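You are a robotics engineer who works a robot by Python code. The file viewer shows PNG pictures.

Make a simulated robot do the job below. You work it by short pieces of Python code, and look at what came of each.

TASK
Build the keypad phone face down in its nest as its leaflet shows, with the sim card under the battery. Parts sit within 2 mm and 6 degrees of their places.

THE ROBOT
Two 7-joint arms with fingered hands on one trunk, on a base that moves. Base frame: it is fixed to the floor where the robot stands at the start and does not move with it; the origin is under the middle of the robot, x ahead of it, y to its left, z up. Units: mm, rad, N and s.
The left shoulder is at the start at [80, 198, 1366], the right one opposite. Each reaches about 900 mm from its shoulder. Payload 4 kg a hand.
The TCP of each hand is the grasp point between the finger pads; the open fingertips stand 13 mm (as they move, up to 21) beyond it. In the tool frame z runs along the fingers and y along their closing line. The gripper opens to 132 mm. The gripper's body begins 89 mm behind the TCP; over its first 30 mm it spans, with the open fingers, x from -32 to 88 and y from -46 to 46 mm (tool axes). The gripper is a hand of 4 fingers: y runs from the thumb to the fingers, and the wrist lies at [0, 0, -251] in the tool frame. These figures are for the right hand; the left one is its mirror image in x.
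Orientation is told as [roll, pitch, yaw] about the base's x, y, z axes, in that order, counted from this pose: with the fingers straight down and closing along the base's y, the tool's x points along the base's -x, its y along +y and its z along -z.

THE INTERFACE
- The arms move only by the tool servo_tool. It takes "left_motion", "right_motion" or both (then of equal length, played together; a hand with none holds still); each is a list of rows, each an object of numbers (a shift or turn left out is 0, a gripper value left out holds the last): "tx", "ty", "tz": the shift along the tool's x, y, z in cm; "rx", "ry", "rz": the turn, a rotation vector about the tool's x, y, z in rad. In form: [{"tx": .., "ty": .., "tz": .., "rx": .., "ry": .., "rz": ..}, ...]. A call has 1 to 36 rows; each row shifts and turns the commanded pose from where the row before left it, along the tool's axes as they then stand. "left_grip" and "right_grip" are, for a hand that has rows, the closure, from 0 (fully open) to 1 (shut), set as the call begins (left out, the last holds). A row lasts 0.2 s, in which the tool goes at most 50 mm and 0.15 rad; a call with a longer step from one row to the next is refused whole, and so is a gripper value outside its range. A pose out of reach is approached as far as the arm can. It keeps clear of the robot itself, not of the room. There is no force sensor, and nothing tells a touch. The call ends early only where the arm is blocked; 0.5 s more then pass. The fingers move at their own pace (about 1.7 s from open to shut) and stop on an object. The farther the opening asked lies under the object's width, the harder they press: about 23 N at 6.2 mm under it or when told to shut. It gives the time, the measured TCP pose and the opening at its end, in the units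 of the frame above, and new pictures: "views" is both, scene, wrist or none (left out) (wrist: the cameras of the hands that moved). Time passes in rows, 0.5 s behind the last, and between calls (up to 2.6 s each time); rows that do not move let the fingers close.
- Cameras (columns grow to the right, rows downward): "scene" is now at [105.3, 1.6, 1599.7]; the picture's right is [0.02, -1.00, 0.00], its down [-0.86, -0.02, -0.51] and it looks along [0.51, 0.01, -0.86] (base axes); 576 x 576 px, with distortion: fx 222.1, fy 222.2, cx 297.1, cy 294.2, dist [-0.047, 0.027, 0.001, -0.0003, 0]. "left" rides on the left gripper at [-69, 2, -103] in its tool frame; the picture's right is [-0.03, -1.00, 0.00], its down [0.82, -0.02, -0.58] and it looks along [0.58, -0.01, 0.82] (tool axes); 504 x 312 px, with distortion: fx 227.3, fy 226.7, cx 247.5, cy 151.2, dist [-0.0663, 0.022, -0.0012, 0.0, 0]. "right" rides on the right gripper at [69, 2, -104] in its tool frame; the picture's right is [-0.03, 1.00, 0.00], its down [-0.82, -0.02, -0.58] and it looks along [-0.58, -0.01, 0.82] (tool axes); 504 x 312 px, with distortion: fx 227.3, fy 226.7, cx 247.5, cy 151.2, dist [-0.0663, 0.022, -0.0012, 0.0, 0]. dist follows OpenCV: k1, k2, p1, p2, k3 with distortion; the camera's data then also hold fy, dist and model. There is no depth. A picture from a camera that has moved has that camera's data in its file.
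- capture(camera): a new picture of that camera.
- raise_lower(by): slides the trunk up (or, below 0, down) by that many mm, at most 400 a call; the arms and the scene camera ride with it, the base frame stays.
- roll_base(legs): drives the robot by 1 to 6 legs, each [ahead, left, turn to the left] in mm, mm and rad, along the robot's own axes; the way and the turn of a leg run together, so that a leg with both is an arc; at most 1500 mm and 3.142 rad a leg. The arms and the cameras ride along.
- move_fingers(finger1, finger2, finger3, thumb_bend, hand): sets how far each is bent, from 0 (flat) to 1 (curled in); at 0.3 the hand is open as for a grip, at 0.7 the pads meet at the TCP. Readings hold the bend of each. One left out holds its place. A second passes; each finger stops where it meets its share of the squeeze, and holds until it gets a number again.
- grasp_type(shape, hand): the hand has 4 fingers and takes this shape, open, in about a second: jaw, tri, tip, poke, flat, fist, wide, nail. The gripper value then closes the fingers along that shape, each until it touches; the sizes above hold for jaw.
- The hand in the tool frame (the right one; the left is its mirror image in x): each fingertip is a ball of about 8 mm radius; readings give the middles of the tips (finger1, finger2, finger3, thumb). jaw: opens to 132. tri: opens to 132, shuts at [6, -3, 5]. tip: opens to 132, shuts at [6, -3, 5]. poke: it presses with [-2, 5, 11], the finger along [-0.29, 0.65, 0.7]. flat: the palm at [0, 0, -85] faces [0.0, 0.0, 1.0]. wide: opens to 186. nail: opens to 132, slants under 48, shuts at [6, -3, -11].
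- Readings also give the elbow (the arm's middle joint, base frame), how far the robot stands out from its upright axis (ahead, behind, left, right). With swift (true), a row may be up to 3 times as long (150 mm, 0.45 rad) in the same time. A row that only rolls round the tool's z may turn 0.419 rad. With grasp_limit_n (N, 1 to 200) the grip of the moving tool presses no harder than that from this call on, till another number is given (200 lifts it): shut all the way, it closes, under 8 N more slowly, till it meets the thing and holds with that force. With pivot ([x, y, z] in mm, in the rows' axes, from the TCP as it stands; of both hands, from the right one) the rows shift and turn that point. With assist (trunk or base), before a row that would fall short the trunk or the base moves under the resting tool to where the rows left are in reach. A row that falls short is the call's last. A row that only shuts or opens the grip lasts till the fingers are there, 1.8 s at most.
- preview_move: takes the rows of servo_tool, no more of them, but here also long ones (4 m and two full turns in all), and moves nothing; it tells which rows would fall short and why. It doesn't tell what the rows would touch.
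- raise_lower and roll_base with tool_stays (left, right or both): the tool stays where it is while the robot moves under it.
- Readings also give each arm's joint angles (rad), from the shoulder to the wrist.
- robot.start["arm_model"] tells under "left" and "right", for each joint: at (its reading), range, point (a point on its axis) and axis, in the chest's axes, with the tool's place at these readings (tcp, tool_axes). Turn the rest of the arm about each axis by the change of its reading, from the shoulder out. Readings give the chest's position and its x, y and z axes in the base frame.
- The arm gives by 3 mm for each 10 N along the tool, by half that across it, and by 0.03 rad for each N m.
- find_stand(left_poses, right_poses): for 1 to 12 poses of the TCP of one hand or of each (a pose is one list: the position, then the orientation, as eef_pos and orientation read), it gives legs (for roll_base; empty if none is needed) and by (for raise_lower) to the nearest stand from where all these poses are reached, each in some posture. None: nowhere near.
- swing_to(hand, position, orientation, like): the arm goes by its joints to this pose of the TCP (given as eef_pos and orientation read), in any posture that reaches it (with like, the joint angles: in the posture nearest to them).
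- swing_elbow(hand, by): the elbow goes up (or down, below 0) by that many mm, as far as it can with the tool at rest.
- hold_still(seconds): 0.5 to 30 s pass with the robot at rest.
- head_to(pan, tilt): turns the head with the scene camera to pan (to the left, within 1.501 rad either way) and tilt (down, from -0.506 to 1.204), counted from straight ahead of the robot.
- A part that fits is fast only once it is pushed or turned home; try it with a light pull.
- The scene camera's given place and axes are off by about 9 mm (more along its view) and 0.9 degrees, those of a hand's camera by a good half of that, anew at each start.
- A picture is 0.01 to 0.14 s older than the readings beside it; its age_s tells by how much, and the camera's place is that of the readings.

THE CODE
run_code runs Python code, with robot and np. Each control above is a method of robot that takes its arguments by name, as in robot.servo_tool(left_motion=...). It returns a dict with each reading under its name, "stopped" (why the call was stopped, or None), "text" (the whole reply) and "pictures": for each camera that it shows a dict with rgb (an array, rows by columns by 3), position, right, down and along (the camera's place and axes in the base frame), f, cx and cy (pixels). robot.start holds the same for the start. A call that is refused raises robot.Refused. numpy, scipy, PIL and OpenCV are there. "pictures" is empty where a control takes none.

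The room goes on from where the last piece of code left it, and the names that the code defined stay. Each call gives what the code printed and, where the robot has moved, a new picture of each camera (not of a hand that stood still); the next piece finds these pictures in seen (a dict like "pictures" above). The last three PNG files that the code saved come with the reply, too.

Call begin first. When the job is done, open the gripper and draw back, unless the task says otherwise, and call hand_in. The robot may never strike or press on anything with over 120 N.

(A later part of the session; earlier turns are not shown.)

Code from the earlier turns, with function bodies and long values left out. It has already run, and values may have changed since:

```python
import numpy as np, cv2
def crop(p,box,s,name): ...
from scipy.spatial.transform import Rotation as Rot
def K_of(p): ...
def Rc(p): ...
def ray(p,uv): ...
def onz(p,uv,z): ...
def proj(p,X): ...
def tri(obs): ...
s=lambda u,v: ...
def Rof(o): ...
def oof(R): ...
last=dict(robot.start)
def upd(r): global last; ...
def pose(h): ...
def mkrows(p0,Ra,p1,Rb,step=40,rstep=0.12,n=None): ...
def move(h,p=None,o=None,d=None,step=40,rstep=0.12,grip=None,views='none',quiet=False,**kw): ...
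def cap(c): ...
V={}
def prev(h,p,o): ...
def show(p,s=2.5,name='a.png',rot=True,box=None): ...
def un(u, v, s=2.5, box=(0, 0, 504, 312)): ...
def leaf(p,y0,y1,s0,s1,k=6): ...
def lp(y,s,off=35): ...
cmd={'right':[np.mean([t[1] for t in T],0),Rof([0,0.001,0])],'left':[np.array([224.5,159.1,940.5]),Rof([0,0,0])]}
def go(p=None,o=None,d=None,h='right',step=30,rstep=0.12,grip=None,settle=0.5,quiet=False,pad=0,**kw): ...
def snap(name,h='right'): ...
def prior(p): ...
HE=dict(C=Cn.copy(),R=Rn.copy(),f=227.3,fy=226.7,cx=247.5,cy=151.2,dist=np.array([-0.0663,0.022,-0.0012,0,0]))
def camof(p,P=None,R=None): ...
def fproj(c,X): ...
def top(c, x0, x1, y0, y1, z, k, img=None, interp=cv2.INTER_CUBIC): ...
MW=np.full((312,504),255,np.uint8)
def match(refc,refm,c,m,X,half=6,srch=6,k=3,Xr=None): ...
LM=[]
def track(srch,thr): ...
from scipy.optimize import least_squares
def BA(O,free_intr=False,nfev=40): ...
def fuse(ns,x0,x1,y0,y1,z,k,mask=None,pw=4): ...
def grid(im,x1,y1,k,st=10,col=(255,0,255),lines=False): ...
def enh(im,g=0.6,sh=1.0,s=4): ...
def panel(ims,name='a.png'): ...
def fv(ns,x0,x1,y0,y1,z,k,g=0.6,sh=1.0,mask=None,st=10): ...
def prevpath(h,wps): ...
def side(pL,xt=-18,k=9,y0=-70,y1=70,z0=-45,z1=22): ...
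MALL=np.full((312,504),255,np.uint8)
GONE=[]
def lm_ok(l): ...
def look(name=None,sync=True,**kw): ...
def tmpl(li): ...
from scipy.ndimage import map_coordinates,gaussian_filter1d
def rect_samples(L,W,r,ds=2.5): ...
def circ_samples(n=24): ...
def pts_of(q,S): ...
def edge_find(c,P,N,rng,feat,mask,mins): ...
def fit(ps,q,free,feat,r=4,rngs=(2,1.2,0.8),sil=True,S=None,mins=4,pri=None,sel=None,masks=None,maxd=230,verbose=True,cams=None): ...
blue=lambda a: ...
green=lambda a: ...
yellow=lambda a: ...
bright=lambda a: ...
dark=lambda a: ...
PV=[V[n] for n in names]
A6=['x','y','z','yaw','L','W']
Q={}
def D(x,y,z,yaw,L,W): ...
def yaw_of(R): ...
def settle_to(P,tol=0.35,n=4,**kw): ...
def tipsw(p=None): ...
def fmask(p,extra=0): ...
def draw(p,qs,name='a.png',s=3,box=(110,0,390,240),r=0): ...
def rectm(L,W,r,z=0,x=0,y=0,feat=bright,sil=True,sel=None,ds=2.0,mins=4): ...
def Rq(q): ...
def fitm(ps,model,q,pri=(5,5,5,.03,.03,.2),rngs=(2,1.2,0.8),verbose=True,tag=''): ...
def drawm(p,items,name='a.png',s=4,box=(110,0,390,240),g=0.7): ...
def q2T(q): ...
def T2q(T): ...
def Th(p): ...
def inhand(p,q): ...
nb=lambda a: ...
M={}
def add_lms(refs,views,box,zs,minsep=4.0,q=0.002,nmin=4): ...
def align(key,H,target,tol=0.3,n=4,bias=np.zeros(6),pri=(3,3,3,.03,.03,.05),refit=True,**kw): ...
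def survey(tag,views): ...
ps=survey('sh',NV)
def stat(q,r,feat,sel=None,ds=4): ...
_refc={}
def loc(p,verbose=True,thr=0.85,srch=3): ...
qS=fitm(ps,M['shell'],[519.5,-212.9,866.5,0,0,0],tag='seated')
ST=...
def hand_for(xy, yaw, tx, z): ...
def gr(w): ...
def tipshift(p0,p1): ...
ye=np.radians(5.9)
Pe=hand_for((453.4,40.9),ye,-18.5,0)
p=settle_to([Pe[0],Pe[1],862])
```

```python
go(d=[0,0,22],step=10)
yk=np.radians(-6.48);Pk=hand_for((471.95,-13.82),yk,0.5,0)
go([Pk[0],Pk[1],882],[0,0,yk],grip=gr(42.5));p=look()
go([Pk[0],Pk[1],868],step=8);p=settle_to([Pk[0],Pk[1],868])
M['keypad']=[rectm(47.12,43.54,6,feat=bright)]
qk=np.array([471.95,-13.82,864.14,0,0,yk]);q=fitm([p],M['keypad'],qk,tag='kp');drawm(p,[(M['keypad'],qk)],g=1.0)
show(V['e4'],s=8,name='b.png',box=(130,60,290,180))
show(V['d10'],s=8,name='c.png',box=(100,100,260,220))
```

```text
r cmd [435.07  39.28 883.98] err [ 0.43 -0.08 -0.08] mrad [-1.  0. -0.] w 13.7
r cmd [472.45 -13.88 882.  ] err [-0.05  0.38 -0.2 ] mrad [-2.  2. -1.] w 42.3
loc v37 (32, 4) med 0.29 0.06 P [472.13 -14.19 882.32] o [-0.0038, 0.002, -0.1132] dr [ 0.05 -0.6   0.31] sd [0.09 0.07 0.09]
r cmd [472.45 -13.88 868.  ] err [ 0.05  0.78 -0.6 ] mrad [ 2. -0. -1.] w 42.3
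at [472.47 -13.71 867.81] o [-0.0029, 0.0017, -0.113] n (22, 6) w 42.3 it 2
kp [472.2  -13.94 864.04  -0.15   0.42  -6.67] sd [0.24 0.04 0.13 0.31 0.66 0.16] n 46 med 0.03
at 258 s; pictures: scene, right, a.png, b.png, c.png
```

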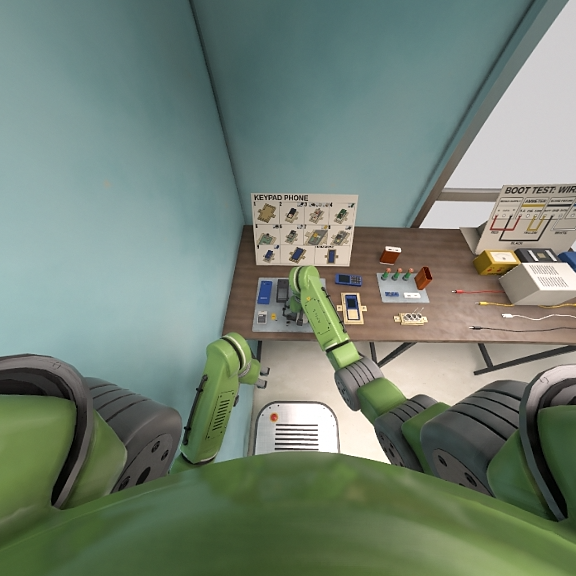

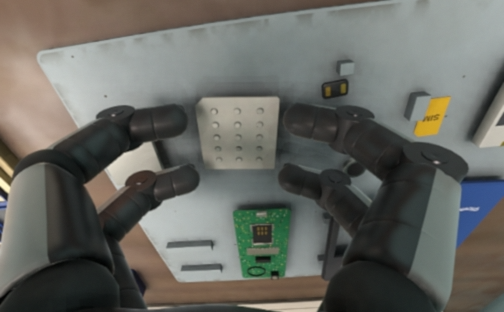

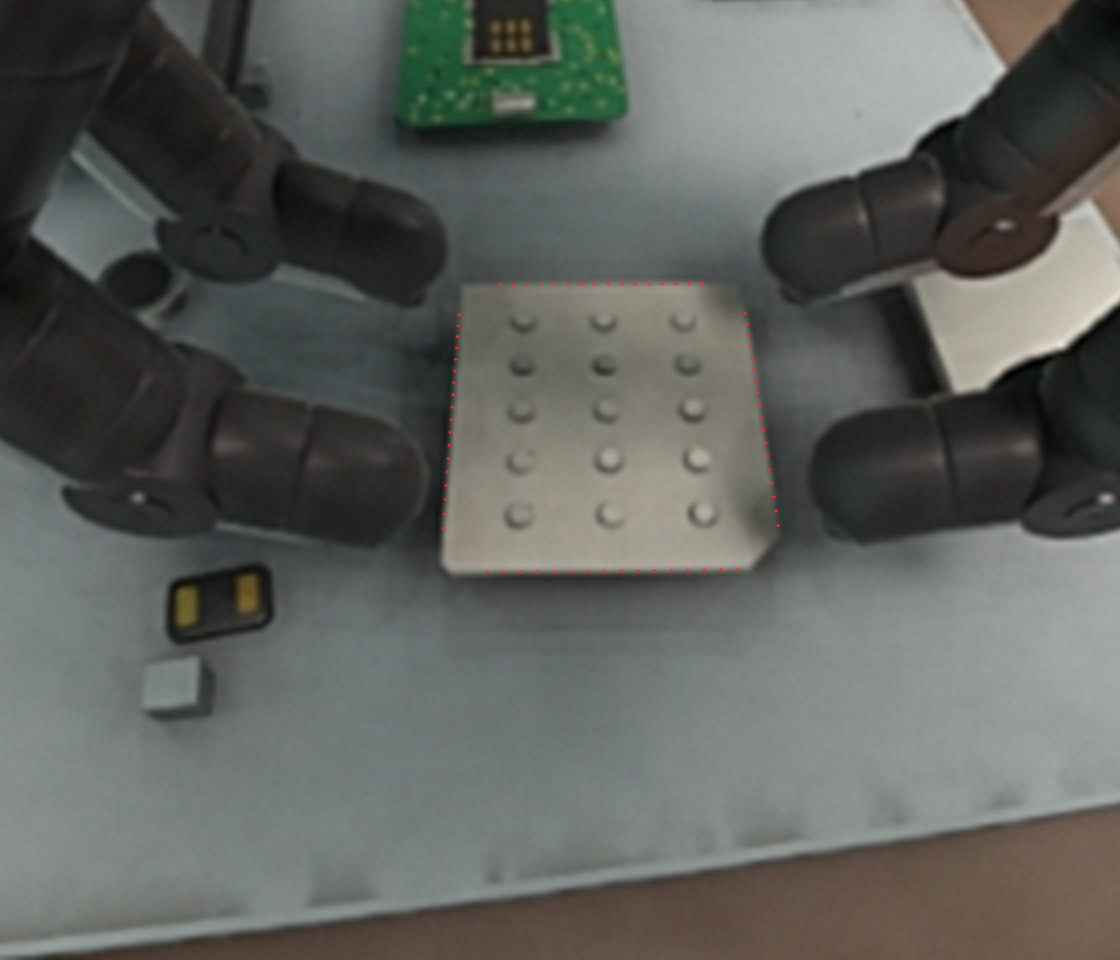

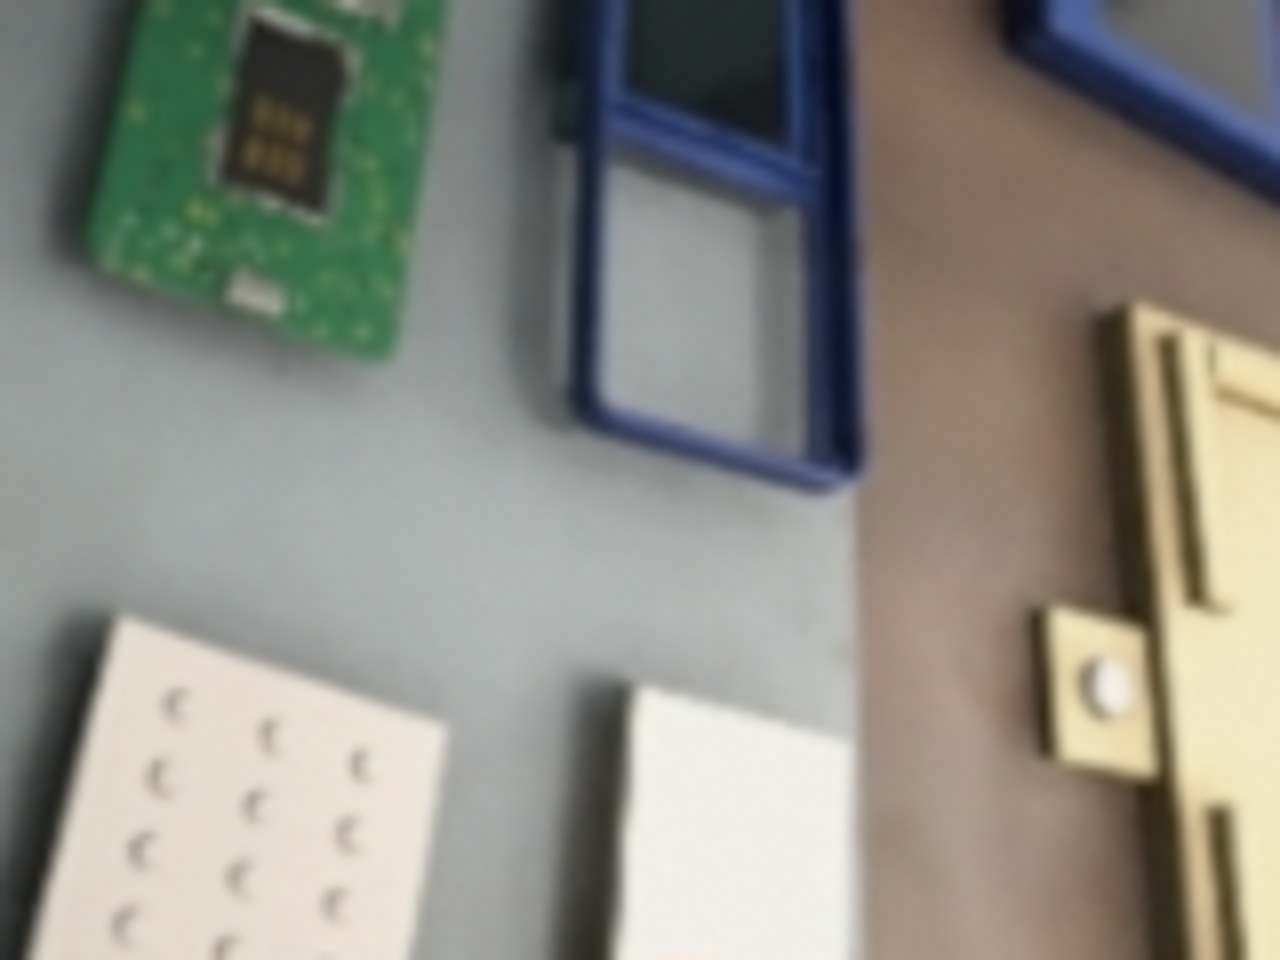

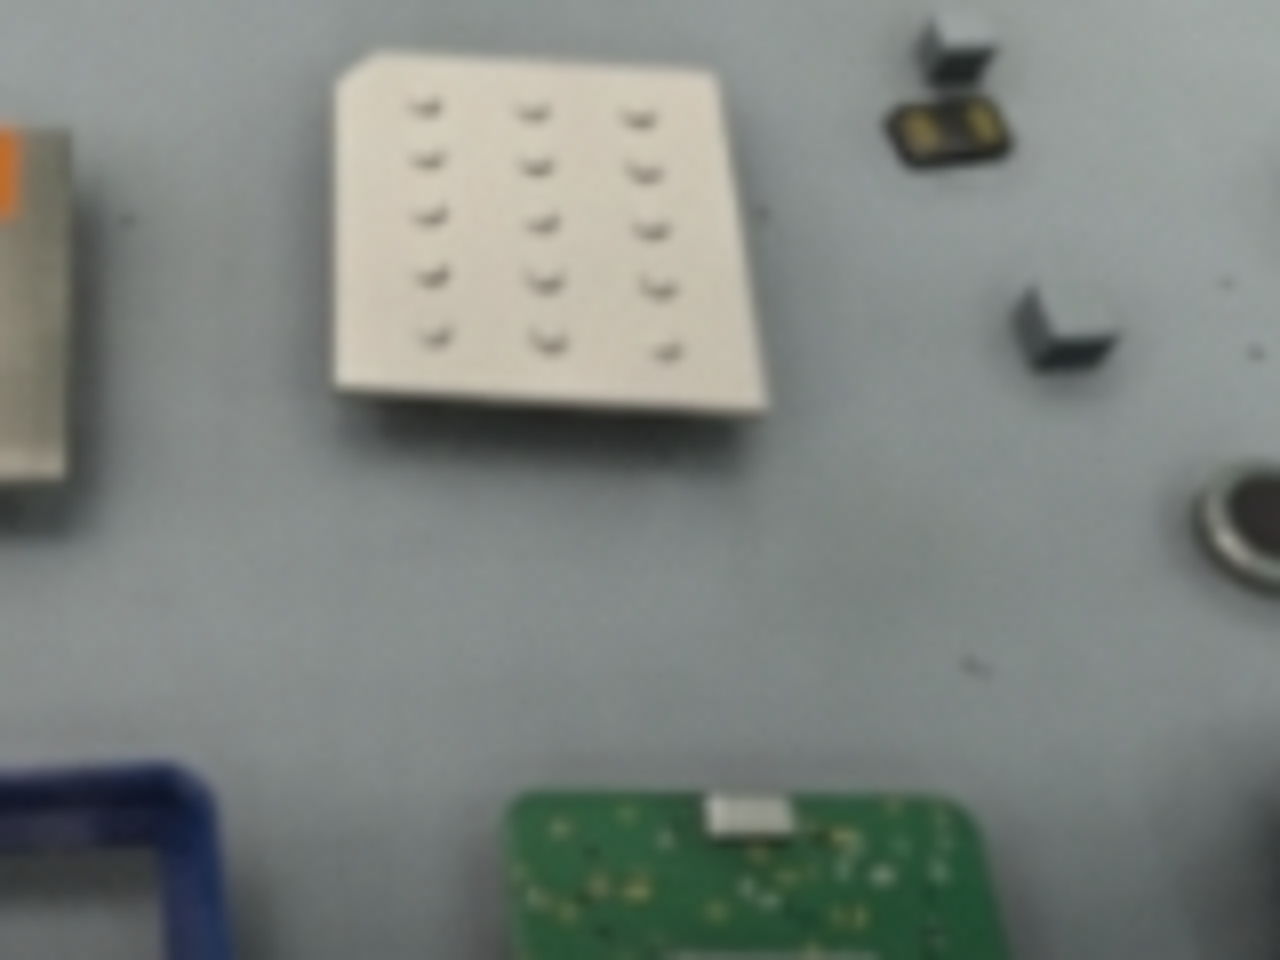

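```python
def direct(p0,q0,p,q,L,W,z=0,x=0,y=0,pri=(3,3,3,.03,.03,.1),k=2.0,tag='',sig=2.0,verbose=True):
    xs=np.arange(-L/2,L/2+.01,1/k)+x;ys=np.arange(-W/2,W/2+.01,1/k)+y;Xg,Yg=np.meshgrid(xs,ys,indexing='ij');G=np.stack([Xg,Yg,np.full_like(Xg,z)],-1)
    mk=lambda p:MW if p['shape']=='wide' else (p['mask'] if 'mask' in p else fmask(p))
    def samp(c,g,q,o=1): uv=fproj(c,G@Rq(q).T+q[:3]);return map_coordinates(g,[uv[...,1],uv[...,0]],order=o,mode='constant',prefilter=False)
    gry=lambda p,s:cv2.GaussianBlur(np.log(p['rgb'].astype(np.float32).mean(2)+15),(0,0),s).astype(float)
    c0,c1=camof(p0),camof(p);q=np.array(q,float);qi=q.copy();pri=np.array(pri)
    for s in (1.8,0.7):
        w=((samp(c0,mk(p0),q0,0)>0)&(samp(c1,mk(p),q,0)>0)).astype(float);wb=cv2.GaussianBlur(w,(0,0),sig*k)+1e-6
        def hp(a): a=(a-cv2.GaussianBlur(a*w,(0,0),sig*k)/wb)[w>0];return a/np.linalg.norm(a)
        A=hp(samp(c0,gry(p0,s),q0));g1=gry(p,s)
        f=lambda x:np.r_[(hp(samp(c1,g1,x))-A)*60,(x-qi)/pri]
        def jac(x):
            st=np.array([.05,.05,.05,.002,.002,.002]);return np.stack([(f(x+st*e)-f(x-st*e))/(2*st@e) for e in np.eye(6)],1)
        r=least_squares(f,q,jac=jac,x_scale=[1,1,1,.02,.02,.02],max_nfev=25);q=r.x
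    ncc=hp(samp(c1,g1,q))@A;u=np.array([1,1,1,57.3,57.3,57.3])
    if verbose: print(tag,q*u,'ncc %.3f'%ncc,'sd',np.sqrt(np.diag(np.linalg.pinv(r.jac.T@r.jac)))*u)
    return q
pk0=p
go([Pk[0],Pk[1],860.1],step=3);p=settle_to([Pk[0],Pk[1],860.1]);pk1=p
direct(pk0,qk,p,qk,40,34,tag='pre')
GONE.append((440,505,-45,15,856))
r=go(grip=1.0,grasp_limit_n=5);p=look();q=direct(pk1,qk,p,qk,40,34,tag='closed');H=inhand(p,q);print(r['right_fingertips'],H[:3,3])
r=go(d=[0,0,8],step=3);p=look();q=direct(pk1,qk,p,T2q(Th(p)@H),40,34,tag='lifted');H=inhand(p,q);print(H[:3,3]);drawm(p,[(M['keypad'],q)],g=1.0)
```

```text
r cmd [472.45 -13.88 860.1 ] err [-1.85  0.68 -0.5 ] mrad [ 1.  0. -1.] w 42.3
at [471.99 -13.95 860.49] o [-0.0029, 0.0024, -0.1134] n (19, 6) w 42.3 it 3
pre [471.78 -13.73 864.49  -0.31   0.44  -6.46] ncc 0.852 sd [0.11 0.03 0.17 0.19 0.19 0.09]
r cmd [471.99 -13.95 860.49] err [-0.09  0.55  0.61] mrad [-2. -2.  1.] w 36.8
loc v45 (17, 5) med 0.18 0.04 P [472.03 -13.81 860.98] o [-0.0036, 0.0011, -0.1128] dr [-0.12 -0.03 -0.23] sd [0.13 0.08 0.09]
closed [472.46 -13.67 863.84   0.34  -0.19  -6.14] ncc 0.856 sd [0.11 0.03 0.18 0.21 0.21 0.1 ]
[[18.0, 26.0, -11.3], [-18.3, 25.9, -11.7], [-18.3, -25.8, -11.5], [18.1, -27.4, -10.7]] [-0.41  0.18 -2.86]
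r cmd [472.03 -13.81 868.98] err [ 0.87 -0.39 -1.38] mrad [-1.  1.  1.] w 36.3
loc v46 (20, 4) med 0.25 0.04 P [472.48 -13.71 867.87] o [-0.0047, 0.001, -0.1128] dr [-0.29  0.65  0.42] sd [0.12 0.09 0.09]
lifted [472.92 -13.63 870.68   0.37  -0.11  -6.16] ncc 0.830 sd [0.12 0.03 0.18 0.21 0.22 0.1 ]
[-0.43  0.11 -2.81]
at 265 s; pictures: scene, right, a.png
```

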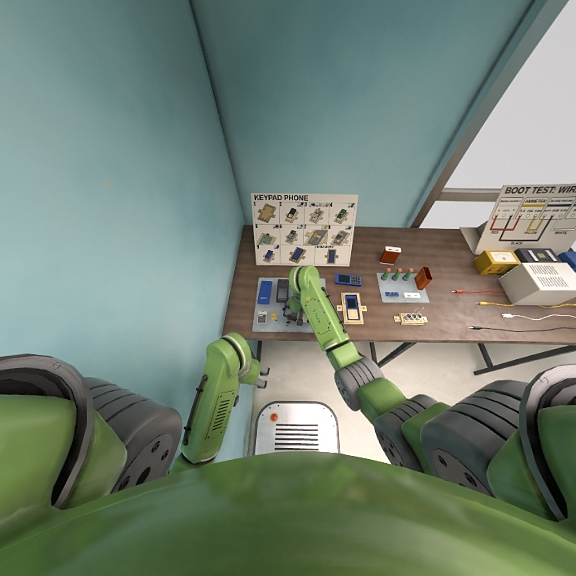

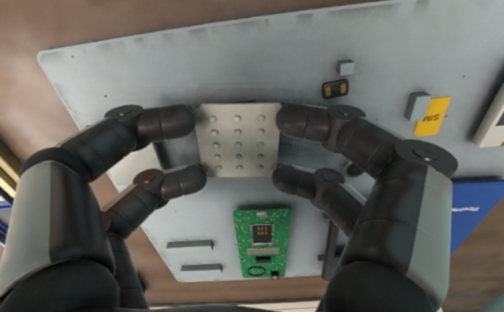

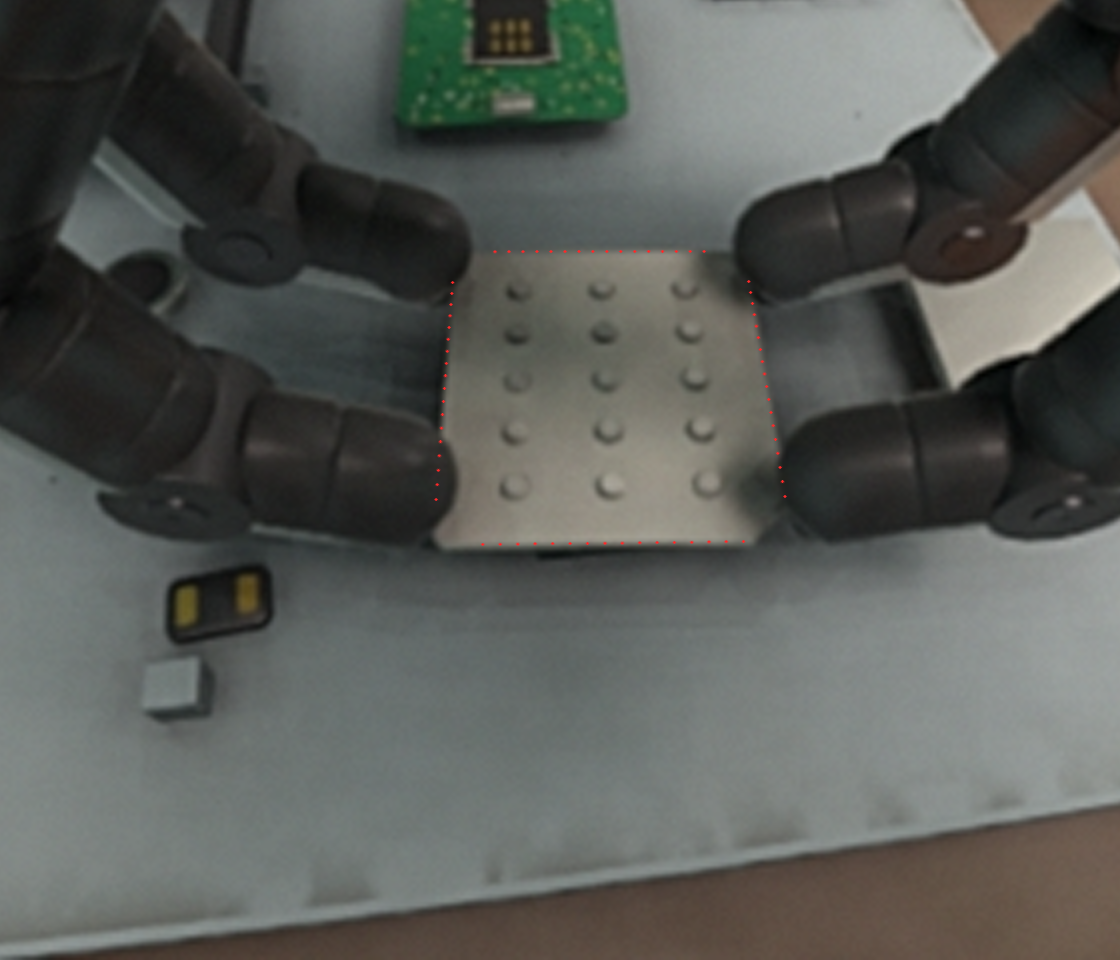

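```python
def align2(track,H,target,tol=0.25,n=5,yaw=None,**kw):
    for i in range(n):
        p=look(verbose=False);q=track(p,T2q(Th(p)@H));H=inhand(p,q)
        e=np.array(target)-q[:3];ey=0 if yaw is None else yaw-q[5]
        if ((abs(e)<np.array([tol,tol,max(tol,0.4)])).all() and abs(ey)<0.008) or i==n-1: break
        if abs(ey)>=0.008:
            Rz=Rot.from_rotvec([0,0,ey*0.8]).as_matrix();P,R=cmd['right'];go(q[:3]+e+Rz@(P-q[:3]),Rz@R,quiet=True,step=6)
        else: go(d=e*np.where(abs(e)>2,1,0.8),quiet=True,**{'step':6,**kw})
    print('part',q[:3],np.degrees(q[3:]),'err',e,'hand',p['est'][0],'nlm',p['nlm'],'w',last['right_width'],'inhand',H[:3,3])
    return p,q,H
def carry(H,xy,z,yaw,step=25):
    # level hand turned so that the part gets this yaw, part origin to (xy,z)
    R=Rof([0,0,0]);y0=T2q(np.block([[R,np.zeros((3,1))],[np.zeros((1,3)),np.ones((1,1))]])@H)[5]
    R=Rof([0,0,yaw-y0]);P=np.array([xy[0],xy[1],z])-R@H[:3,3]
    return go(P,R,step=step,rstep=0.08)
pkc=V['v45'];qkc=np.array([472.05,-13.68,864.14,0,0,np.radians(-6.2)])
trk=lambda p,q:direct(pkc,qkc,p,q,40,34,pri=(1,1,.5,.02,.02,.03),tag='kp')
q=trk(p,q);H=inhand(p,q);print(H[:3,3]);fitm([p],M['keypad'],q,pri=(2,2,.2,.003,.003,.05),tag='edges')
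SH=np.array([520.1,-212.95]);ysh=np.radians(0.15)
go(d=[0,0,16],step=8)
carry(H,(490.0,-213.0),885,ysh)
p,q,H=align2(trk,H,[490.0,-213.0,874],yaw=ysh);drawm(p,[(M['keypad'],q),(M['shell'],qS)],g=1.0)
```

```text
kp [472.59 -13.66 870.86   0.05   0.07  -6.24] ncc 0.967 sd [0.11 0.03 0.17 0.21 0.22 0.1 ]
[-0.1   0.04 -2.99]
edges [472.78 -13.69 870.79   0.02   0.07  -6.12] sd [0.13 0.05 0.13 0.17 0.17 0.25] n 30 med 0.03
r cmd [472.48 -13.71 883.87] err [-0.28  1.21 -0.17] mrad [-0.  1.  1.] w 13.5
r cmd [ 489.9  -213.04  882.01] err [-1.4   0.94 -0.81] mrad [ 1.  2. -1.] w 0.0
kp [ 489.83 -217.33  885.69   -2.92    5.11   -1.11] ncc 0.290 sd [0.23 0.08 0.33 0.44 0.43 0.36]
kp [ 495.71 -212.16  871.61   13.96    1.71   11.99] ncc 0.301 sd [0.23 0.03 0.3  0.43 0.43 0.39]
kp [ 492.06 -211.98  874.     22.1     0.29   10.19] ncc 0.192 sd [0.2  0.07 0.28 0.29 0.33 0.32]
kp [ 487.34 -211.94  873.02   21.55    5.26    1.11] ncc 0.165 sd [0.2  0.09 0.31 0.27 0.36 0.27]
kp [ 491.06 -213.05  873.67   33.26   -3.04   12.06] ncc 0.182 sd [0.26 0.13 0.38 0.32 0.36 0.37]
part [ 491.06 -213.05  873.67] [33.26 -3.04 12.06] err [-1.06  0.05  0.33] hand [ 482.99 -209.84  872.74] nlm (6, 34) w 0.0 inhand [-8.66 -0.64 -0.94]
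at 275 s; pictures: scene, right, a.png
```

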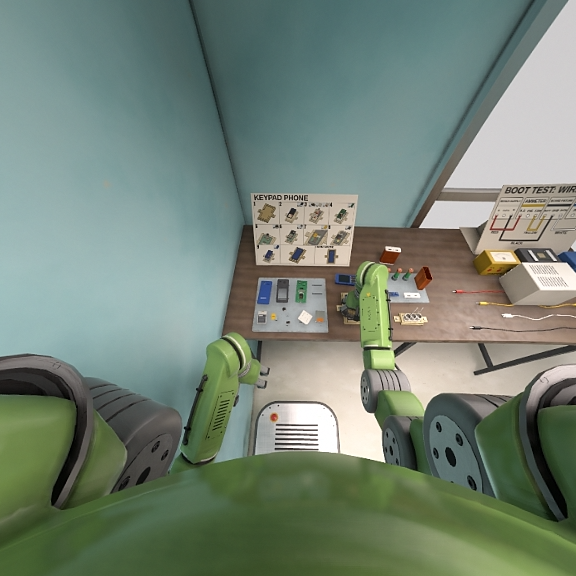

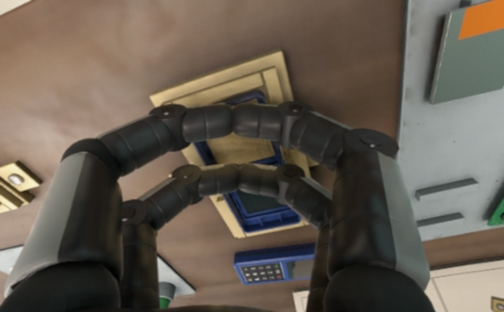

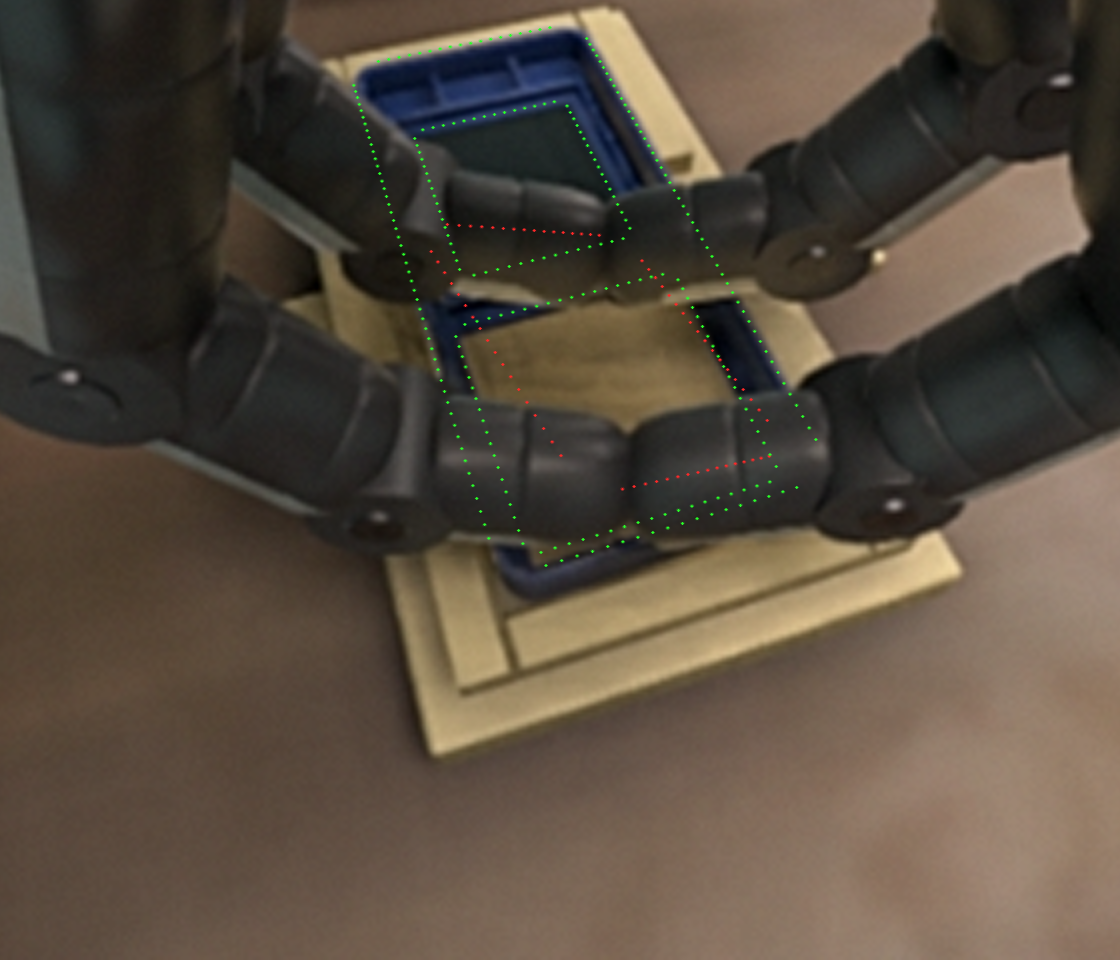

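```python
go(d=[0,0,30],step=10);go([500,-180,910],[0,0,0]);upd(robot.grasp_type(shape='wide',hand='right'))
ps2=survey('k',[([500,-205,900],[0,0.1,0]),([490,-70,895],[0,0.1,0]),([490,-20,895],[0,0.1,0]),([490,30,895],[0,0.1,0]),([430,-20,895],[0,0,0]),([480,-20,895],[0,0.1,1.57]),([480,-20,895],[0,0.1,-1.57])])
fitm(ps2[:1],M['shell'],qS,tag='shell')
show(V['k2'],name='a.png');show(V['k4'],s=6,name='b.png',box=(140,30,340,180));show(V['k5'],s=6,name='c.png',box=(140,30,340,180))
```

```text
r cmd [ 482.99 -209.84  902.74] err [1.91 0.34 0.16] mrad [-0. -1.  1.] w 0.0
r cmd [ 500. -180.  910.] err [1.9 0.2 0.1] mrad [-0. -2. -2.] w 0.0
loc k0 (49, 120) med 0.25 0.05 P [ 502.37 -204.61  900.11] o [-0.0012, 0.1005, -0.0009] dr [-0.84 -0.01 -0.28] sd [0.05 0.05 0.07]
loc k1 (52, 22) med 0.28 0.05 P [493.21 -70.2  895.51] o [-0.001, 0.1, -0.0006] dr [0.38 0.14 0.23] sd [0.06 0.06 0.08]
loc k2 (58, 15) med 0.18 0.05 P [492.04 -19.34 895.26] o [-0.0025, 0.1001, -0.0021] dr [ 0.67 -0.57 -0.52] sd [0.06 0.06 0.06]
loc k3 (62, 12) med 0.19 0.05 P [492.63  29.95 895.69] o [-0.0021, 0.1002, -0.0016] dr [0.38 0.06 0.02] sd [0.05 0.06 0.05]
loc k4 (25, 9) med 0.24 0.03 P [431.76 -20.51 895.45] o [-0.0003, -0.003, -0.0001] dr [0.3  0.23 0.12] sd [0.13 0.11 0.11]
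loc k5 (40, 15) med 0.28 0.11 P [482.13 -19.92 895.51] o [-0.0045, 0.0973, 1.5672] dr [0.58 0.19 0.29] sd [0.07 0.07 0.09]
loc k6 (37, 26) med 0.23 0.07 P [482.57 -19.92 895.48] o [0.0008, 0.101, -1.5683] dr [-0.2   0.58  0.12] sd [0.07 0.08 0.08]
shell [ 519.69 -213.04  867.04    1.52    1.19    0.11] sd [0.05 0.03 0.11 0.25 0.1  0.03] n 252 med 0.20
at 297 s; pictures: scene, right, a.png, b.png, c.png
```

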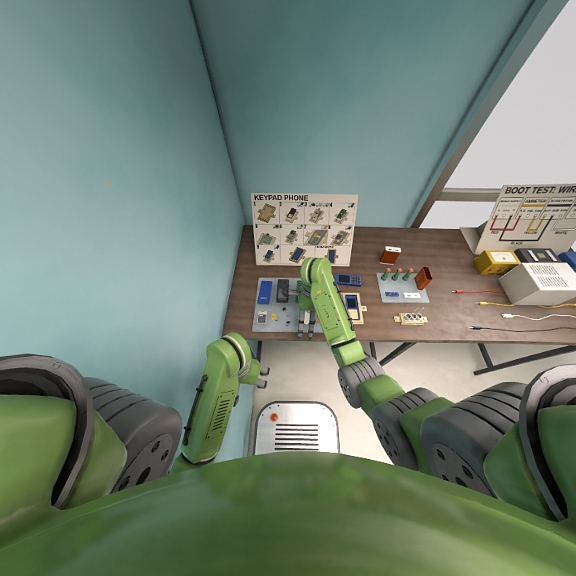

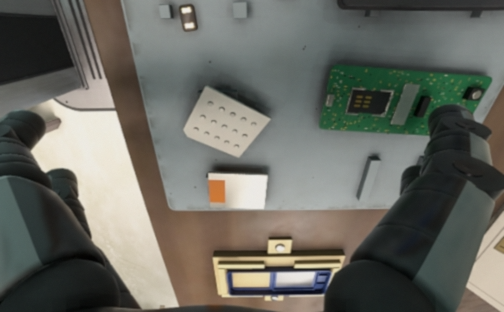

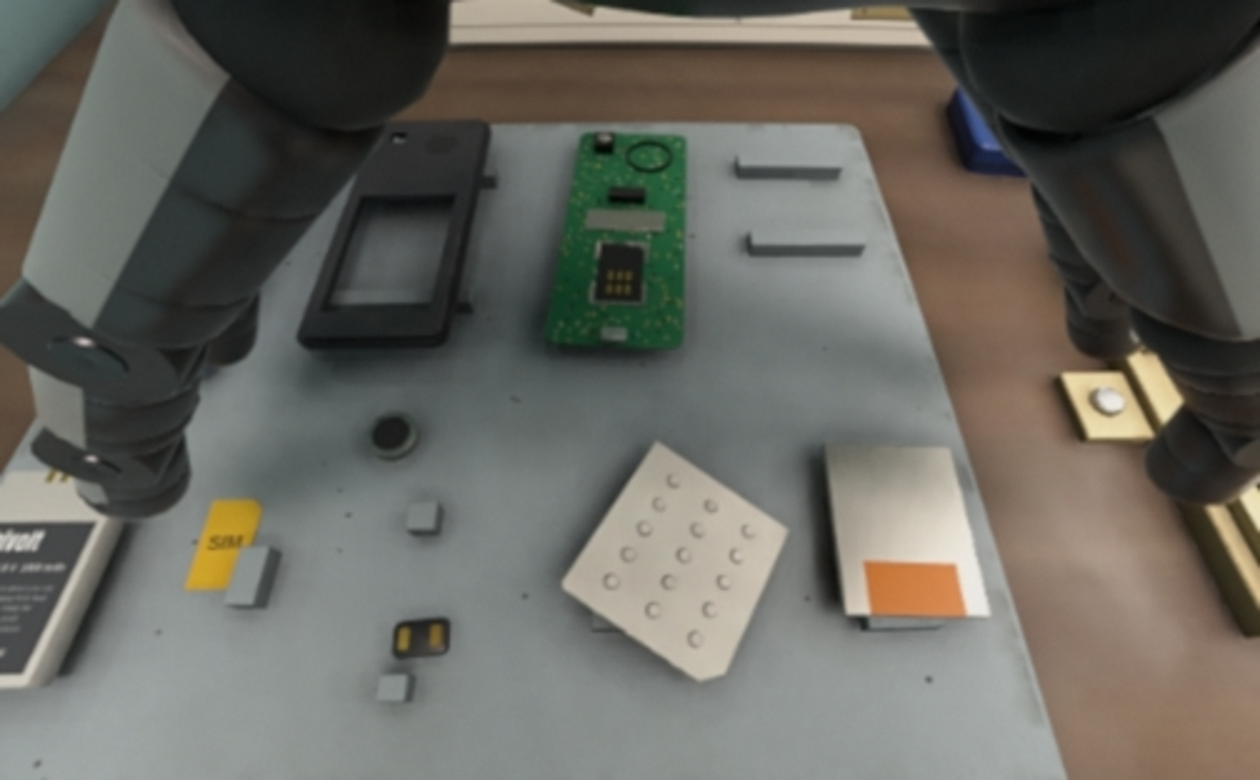

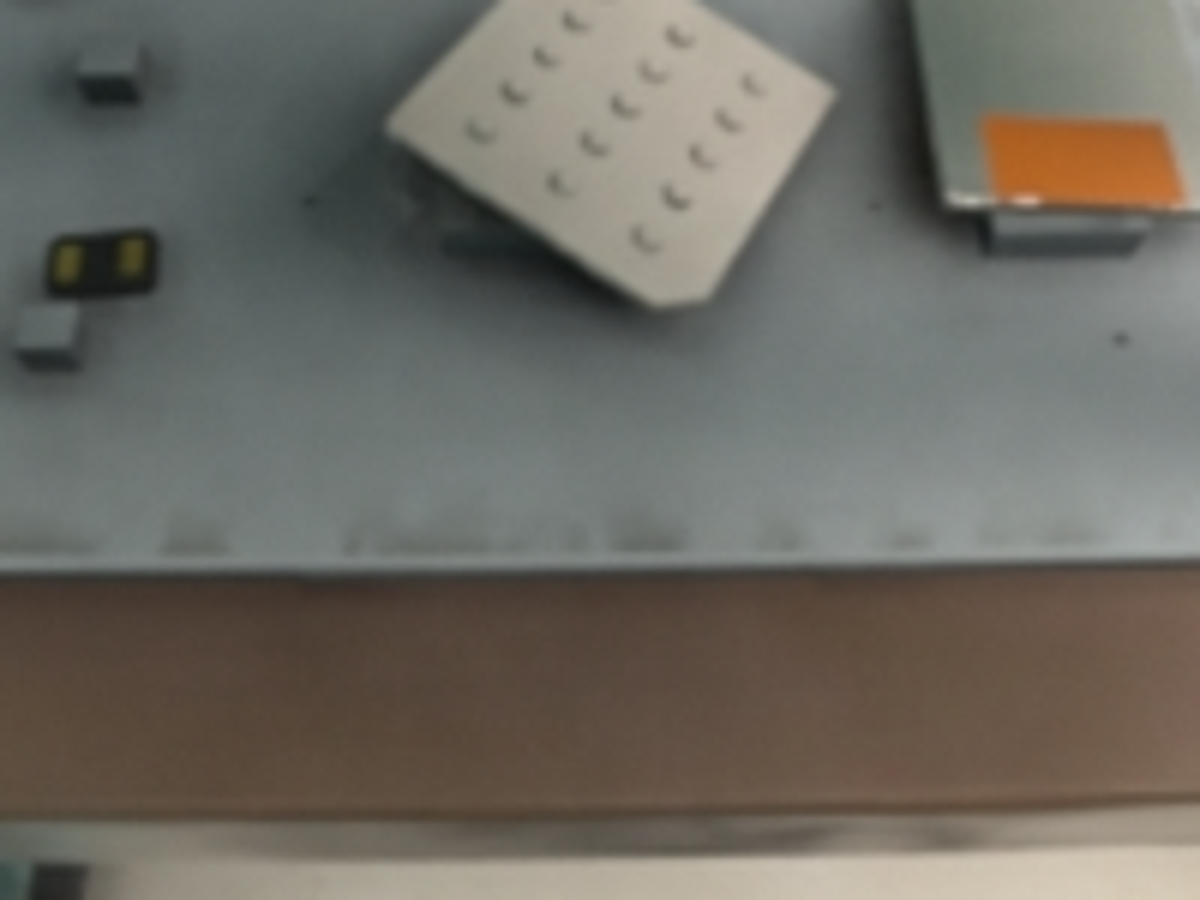

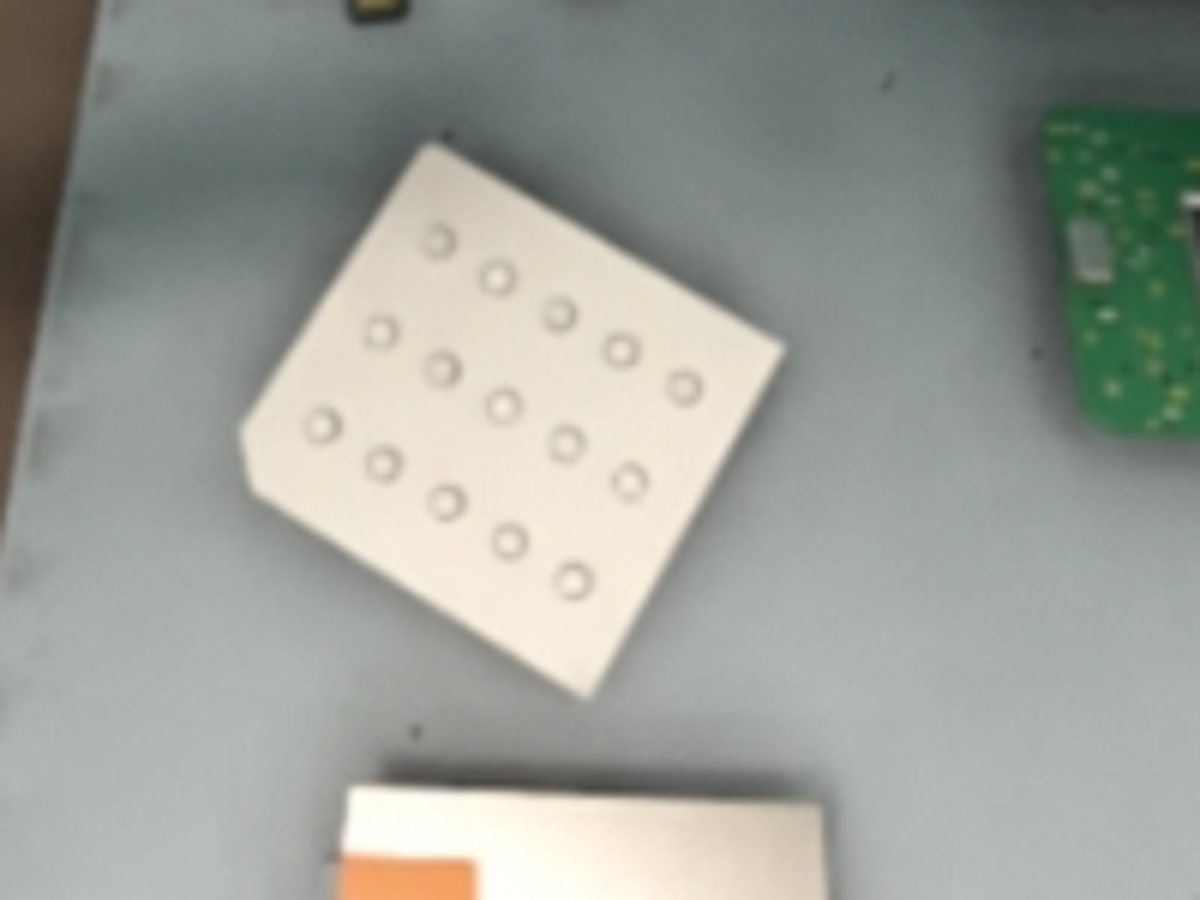

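```python
c=camof(V['k2']);cs=np.array([onz(c,un(*a),864) for a in [(657,442),(789,529),(562,582)]]);print(cs)
ctr=(cs[1]+cs[2])/2;yy=np.arctan2(*(cs[0]-cs[2])[[1,0]]);print(ctr,np.degrees(yy))
qk2=fitm(ps2[1:],M['keypad'],[ctr[0],ctr[1],864,0,0,yy],pri=(5,5,5,.2,.2,.2),rngs=(3,2,1.2,0.8),tag='kp')
panel([drawm(V[n],[(M['keypad'],qk2)],None,s=4,box=(150,20,320,180),g=1.0) for n in('k2','k6')])
panel([fv([p['name'] for p in ps2[1:]],435,510,-62,22,z,8,1) for z in (864.1,860.4)],'b.png')
```

```text
[[503.5  -19.06 864.  ]
 [478.17 -52.53 864.  ]
 [465.44   5.27 864.  ]]
[471.8  -23.63 864.  ] -32.588858865857134
kp [471.69 -25.03 863.94  12.73   7.67 -30.56] sd [0.02 0.02 0.03 0.12 0.12 0.06] n 292 med 0.04
at 297 s; pictures: a.png, b.png
```

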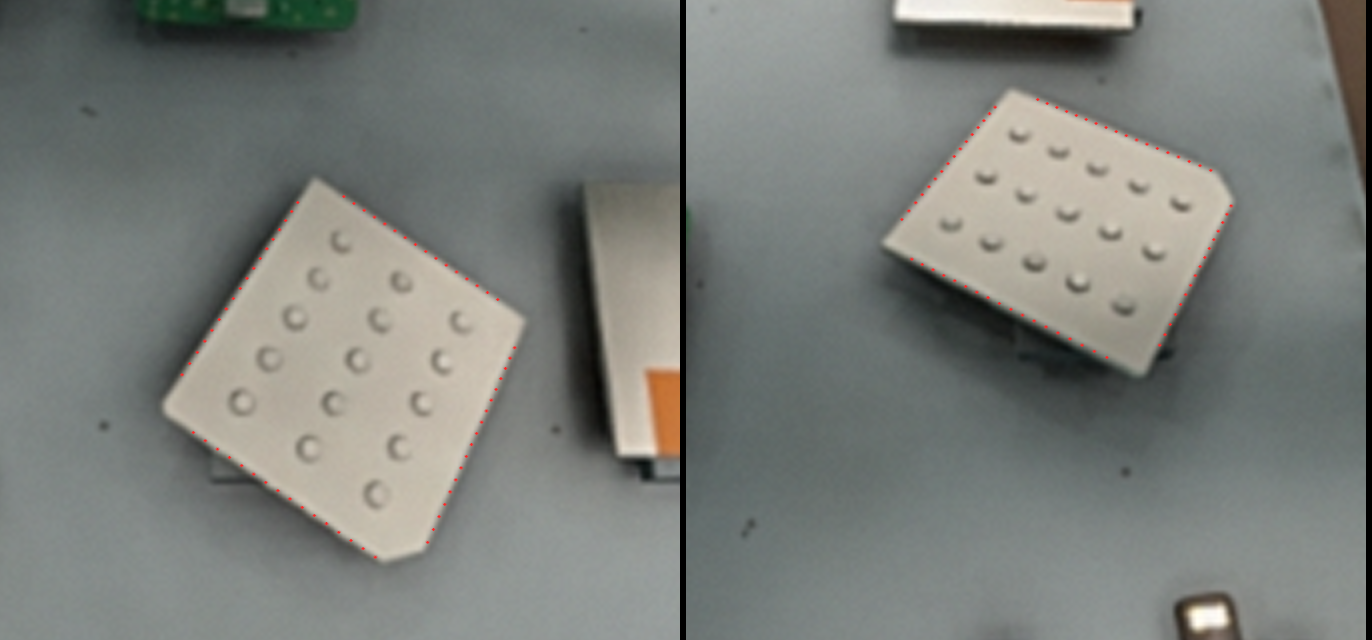

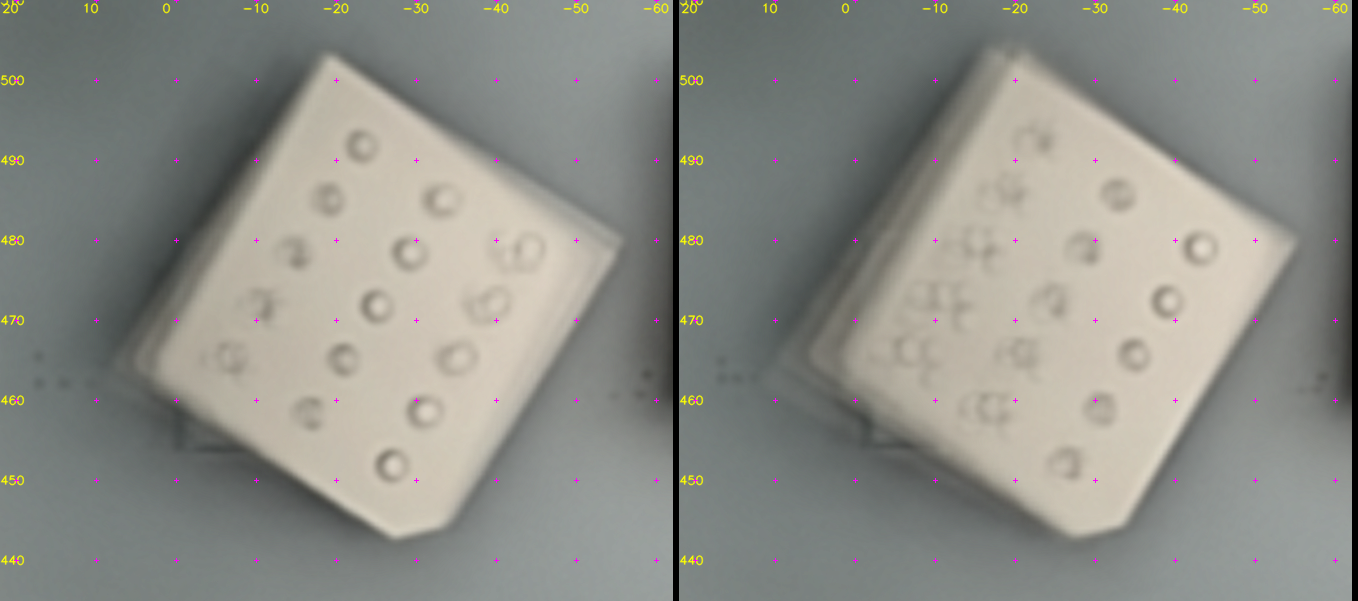

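```python
orange=lambda a:(a[...,0]-a[...,2])/(a.sum(2)+30)*300
qo=fit(PV,D(462.6,-81.9,864.4,-2.8,13,24),A6,orange,1.5,sil=False)
qd=np.array([478.70,-82.70,864.35,0,0,np.radians(-2.82)])
o_=Rq(qd).T@(np.array([qo['x'],qo['y'],qo['z']])-qd[:3]);print(o_)
M['disp']=[rectm(45.6,35.6,2,feat=bright),rectm(qo['L'],qo['W'],1.5,x=o_[0],y=o_[1],feat=orange,sil=False)]
fitm(ps2[1:],M['disp'],qd,tag='disp now')
go([480,-60,910],[0,0,-0.6]);go([478.7,-82.7,885],[0,0,qd[5]]);upd(robot.grasp_type(shape='nail',hand='right'))
go(grip=gr(34));go(pad=3,quiet=True);p=look()
go([478.7,-82.7,868],step=8);p=settle_to([478.7,-82.7,868]);fitm([p],M['disp'],qd,pri=(3,3,.1,.003,.003,.1),tag='disp')
go([478.7,-82.7,859.6],step=3);p=settle_to([478.7,-82.7,859.6],tol=0.4);pd0=p
q=fitm([p],M['disp'],qd,pri=(3,3,3,.03,.03,.1),tag='disp');drawm(p,[(M['disp'],qd)],g=1.0);print(tipsw(p))
```

```text
x=462.20(0.01) y=-81.83(0.02) z=864.20(0.03) yaw°=-2.97(0.11) L=12.71(0.03) W=23.22(0.03) n 477 med 0.13
[-16.52   0.05  -0.15]
disp now [478.7  -82.7  864.35  -0.04  -0.27  -2.87] sd [0.02 0.02 0.04 0.15 0.12 0.06] n 367 med 0.11
r cmd [480. -60. 910.] err [ 1.8  0.8 -0.9] mrad [ 4. -0. -3.] w 184.3
r cmd [478.7 -82.7 885. ] err [2.3 0.  1.2] mrad [ 2. -2.  1.] w 184.3
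r cmd [478.7 -82.7 885. ] err [2.3 0.  1.2] mrad [ 2. -2.  1.] w 35.6
loc v59 (16, 14) med 0.21 0.08 P [481.04 -82.93 885.43] o [0.001, -0.0015, -0.0489] dr [-0.09  0.12  0.14] sd [0.09 0.08 0.12]
r cmd [478.7 -82.7 868. ] err [0.2 2.  0.6] mrad [ 2. -1. -0.] w 35.6
at [478.36 -82.72 868.05] o [0.0021, -0.0023, -0.0486] n (14, 14) w 35.6 it 1
disp [478.91 -82.91 864.49  -0.07   0.14  -2.38] sd [0.07 0.03 0.09 0.17 0.17 0.14] n 60 med 0.16
r cmd [478.7 -82.7 859.6] err [ 1.1  0.2 -0.2] mrad [ 1.  0. -0.] w 35.6
at [478.49 -82.99 859.78] o [0.0021, -0.002, -0.0489] n (10, 12) w 35.6 it 1
disp [478.15 -82.7  865.12  -0.15   3.06  -3.07] sd [0.13 0.03 0.16 0.39 0.46 0.11] n 56 med 0.06
[[ 462.03  -56.88  871.2 ]
 [ 498.11  -58.15  871.07]
 [ 495.15 -110.46  870.76]
 [ 459.2  -108.4   871.09]]
at 312 s; pictures: scene, right, a.png
```

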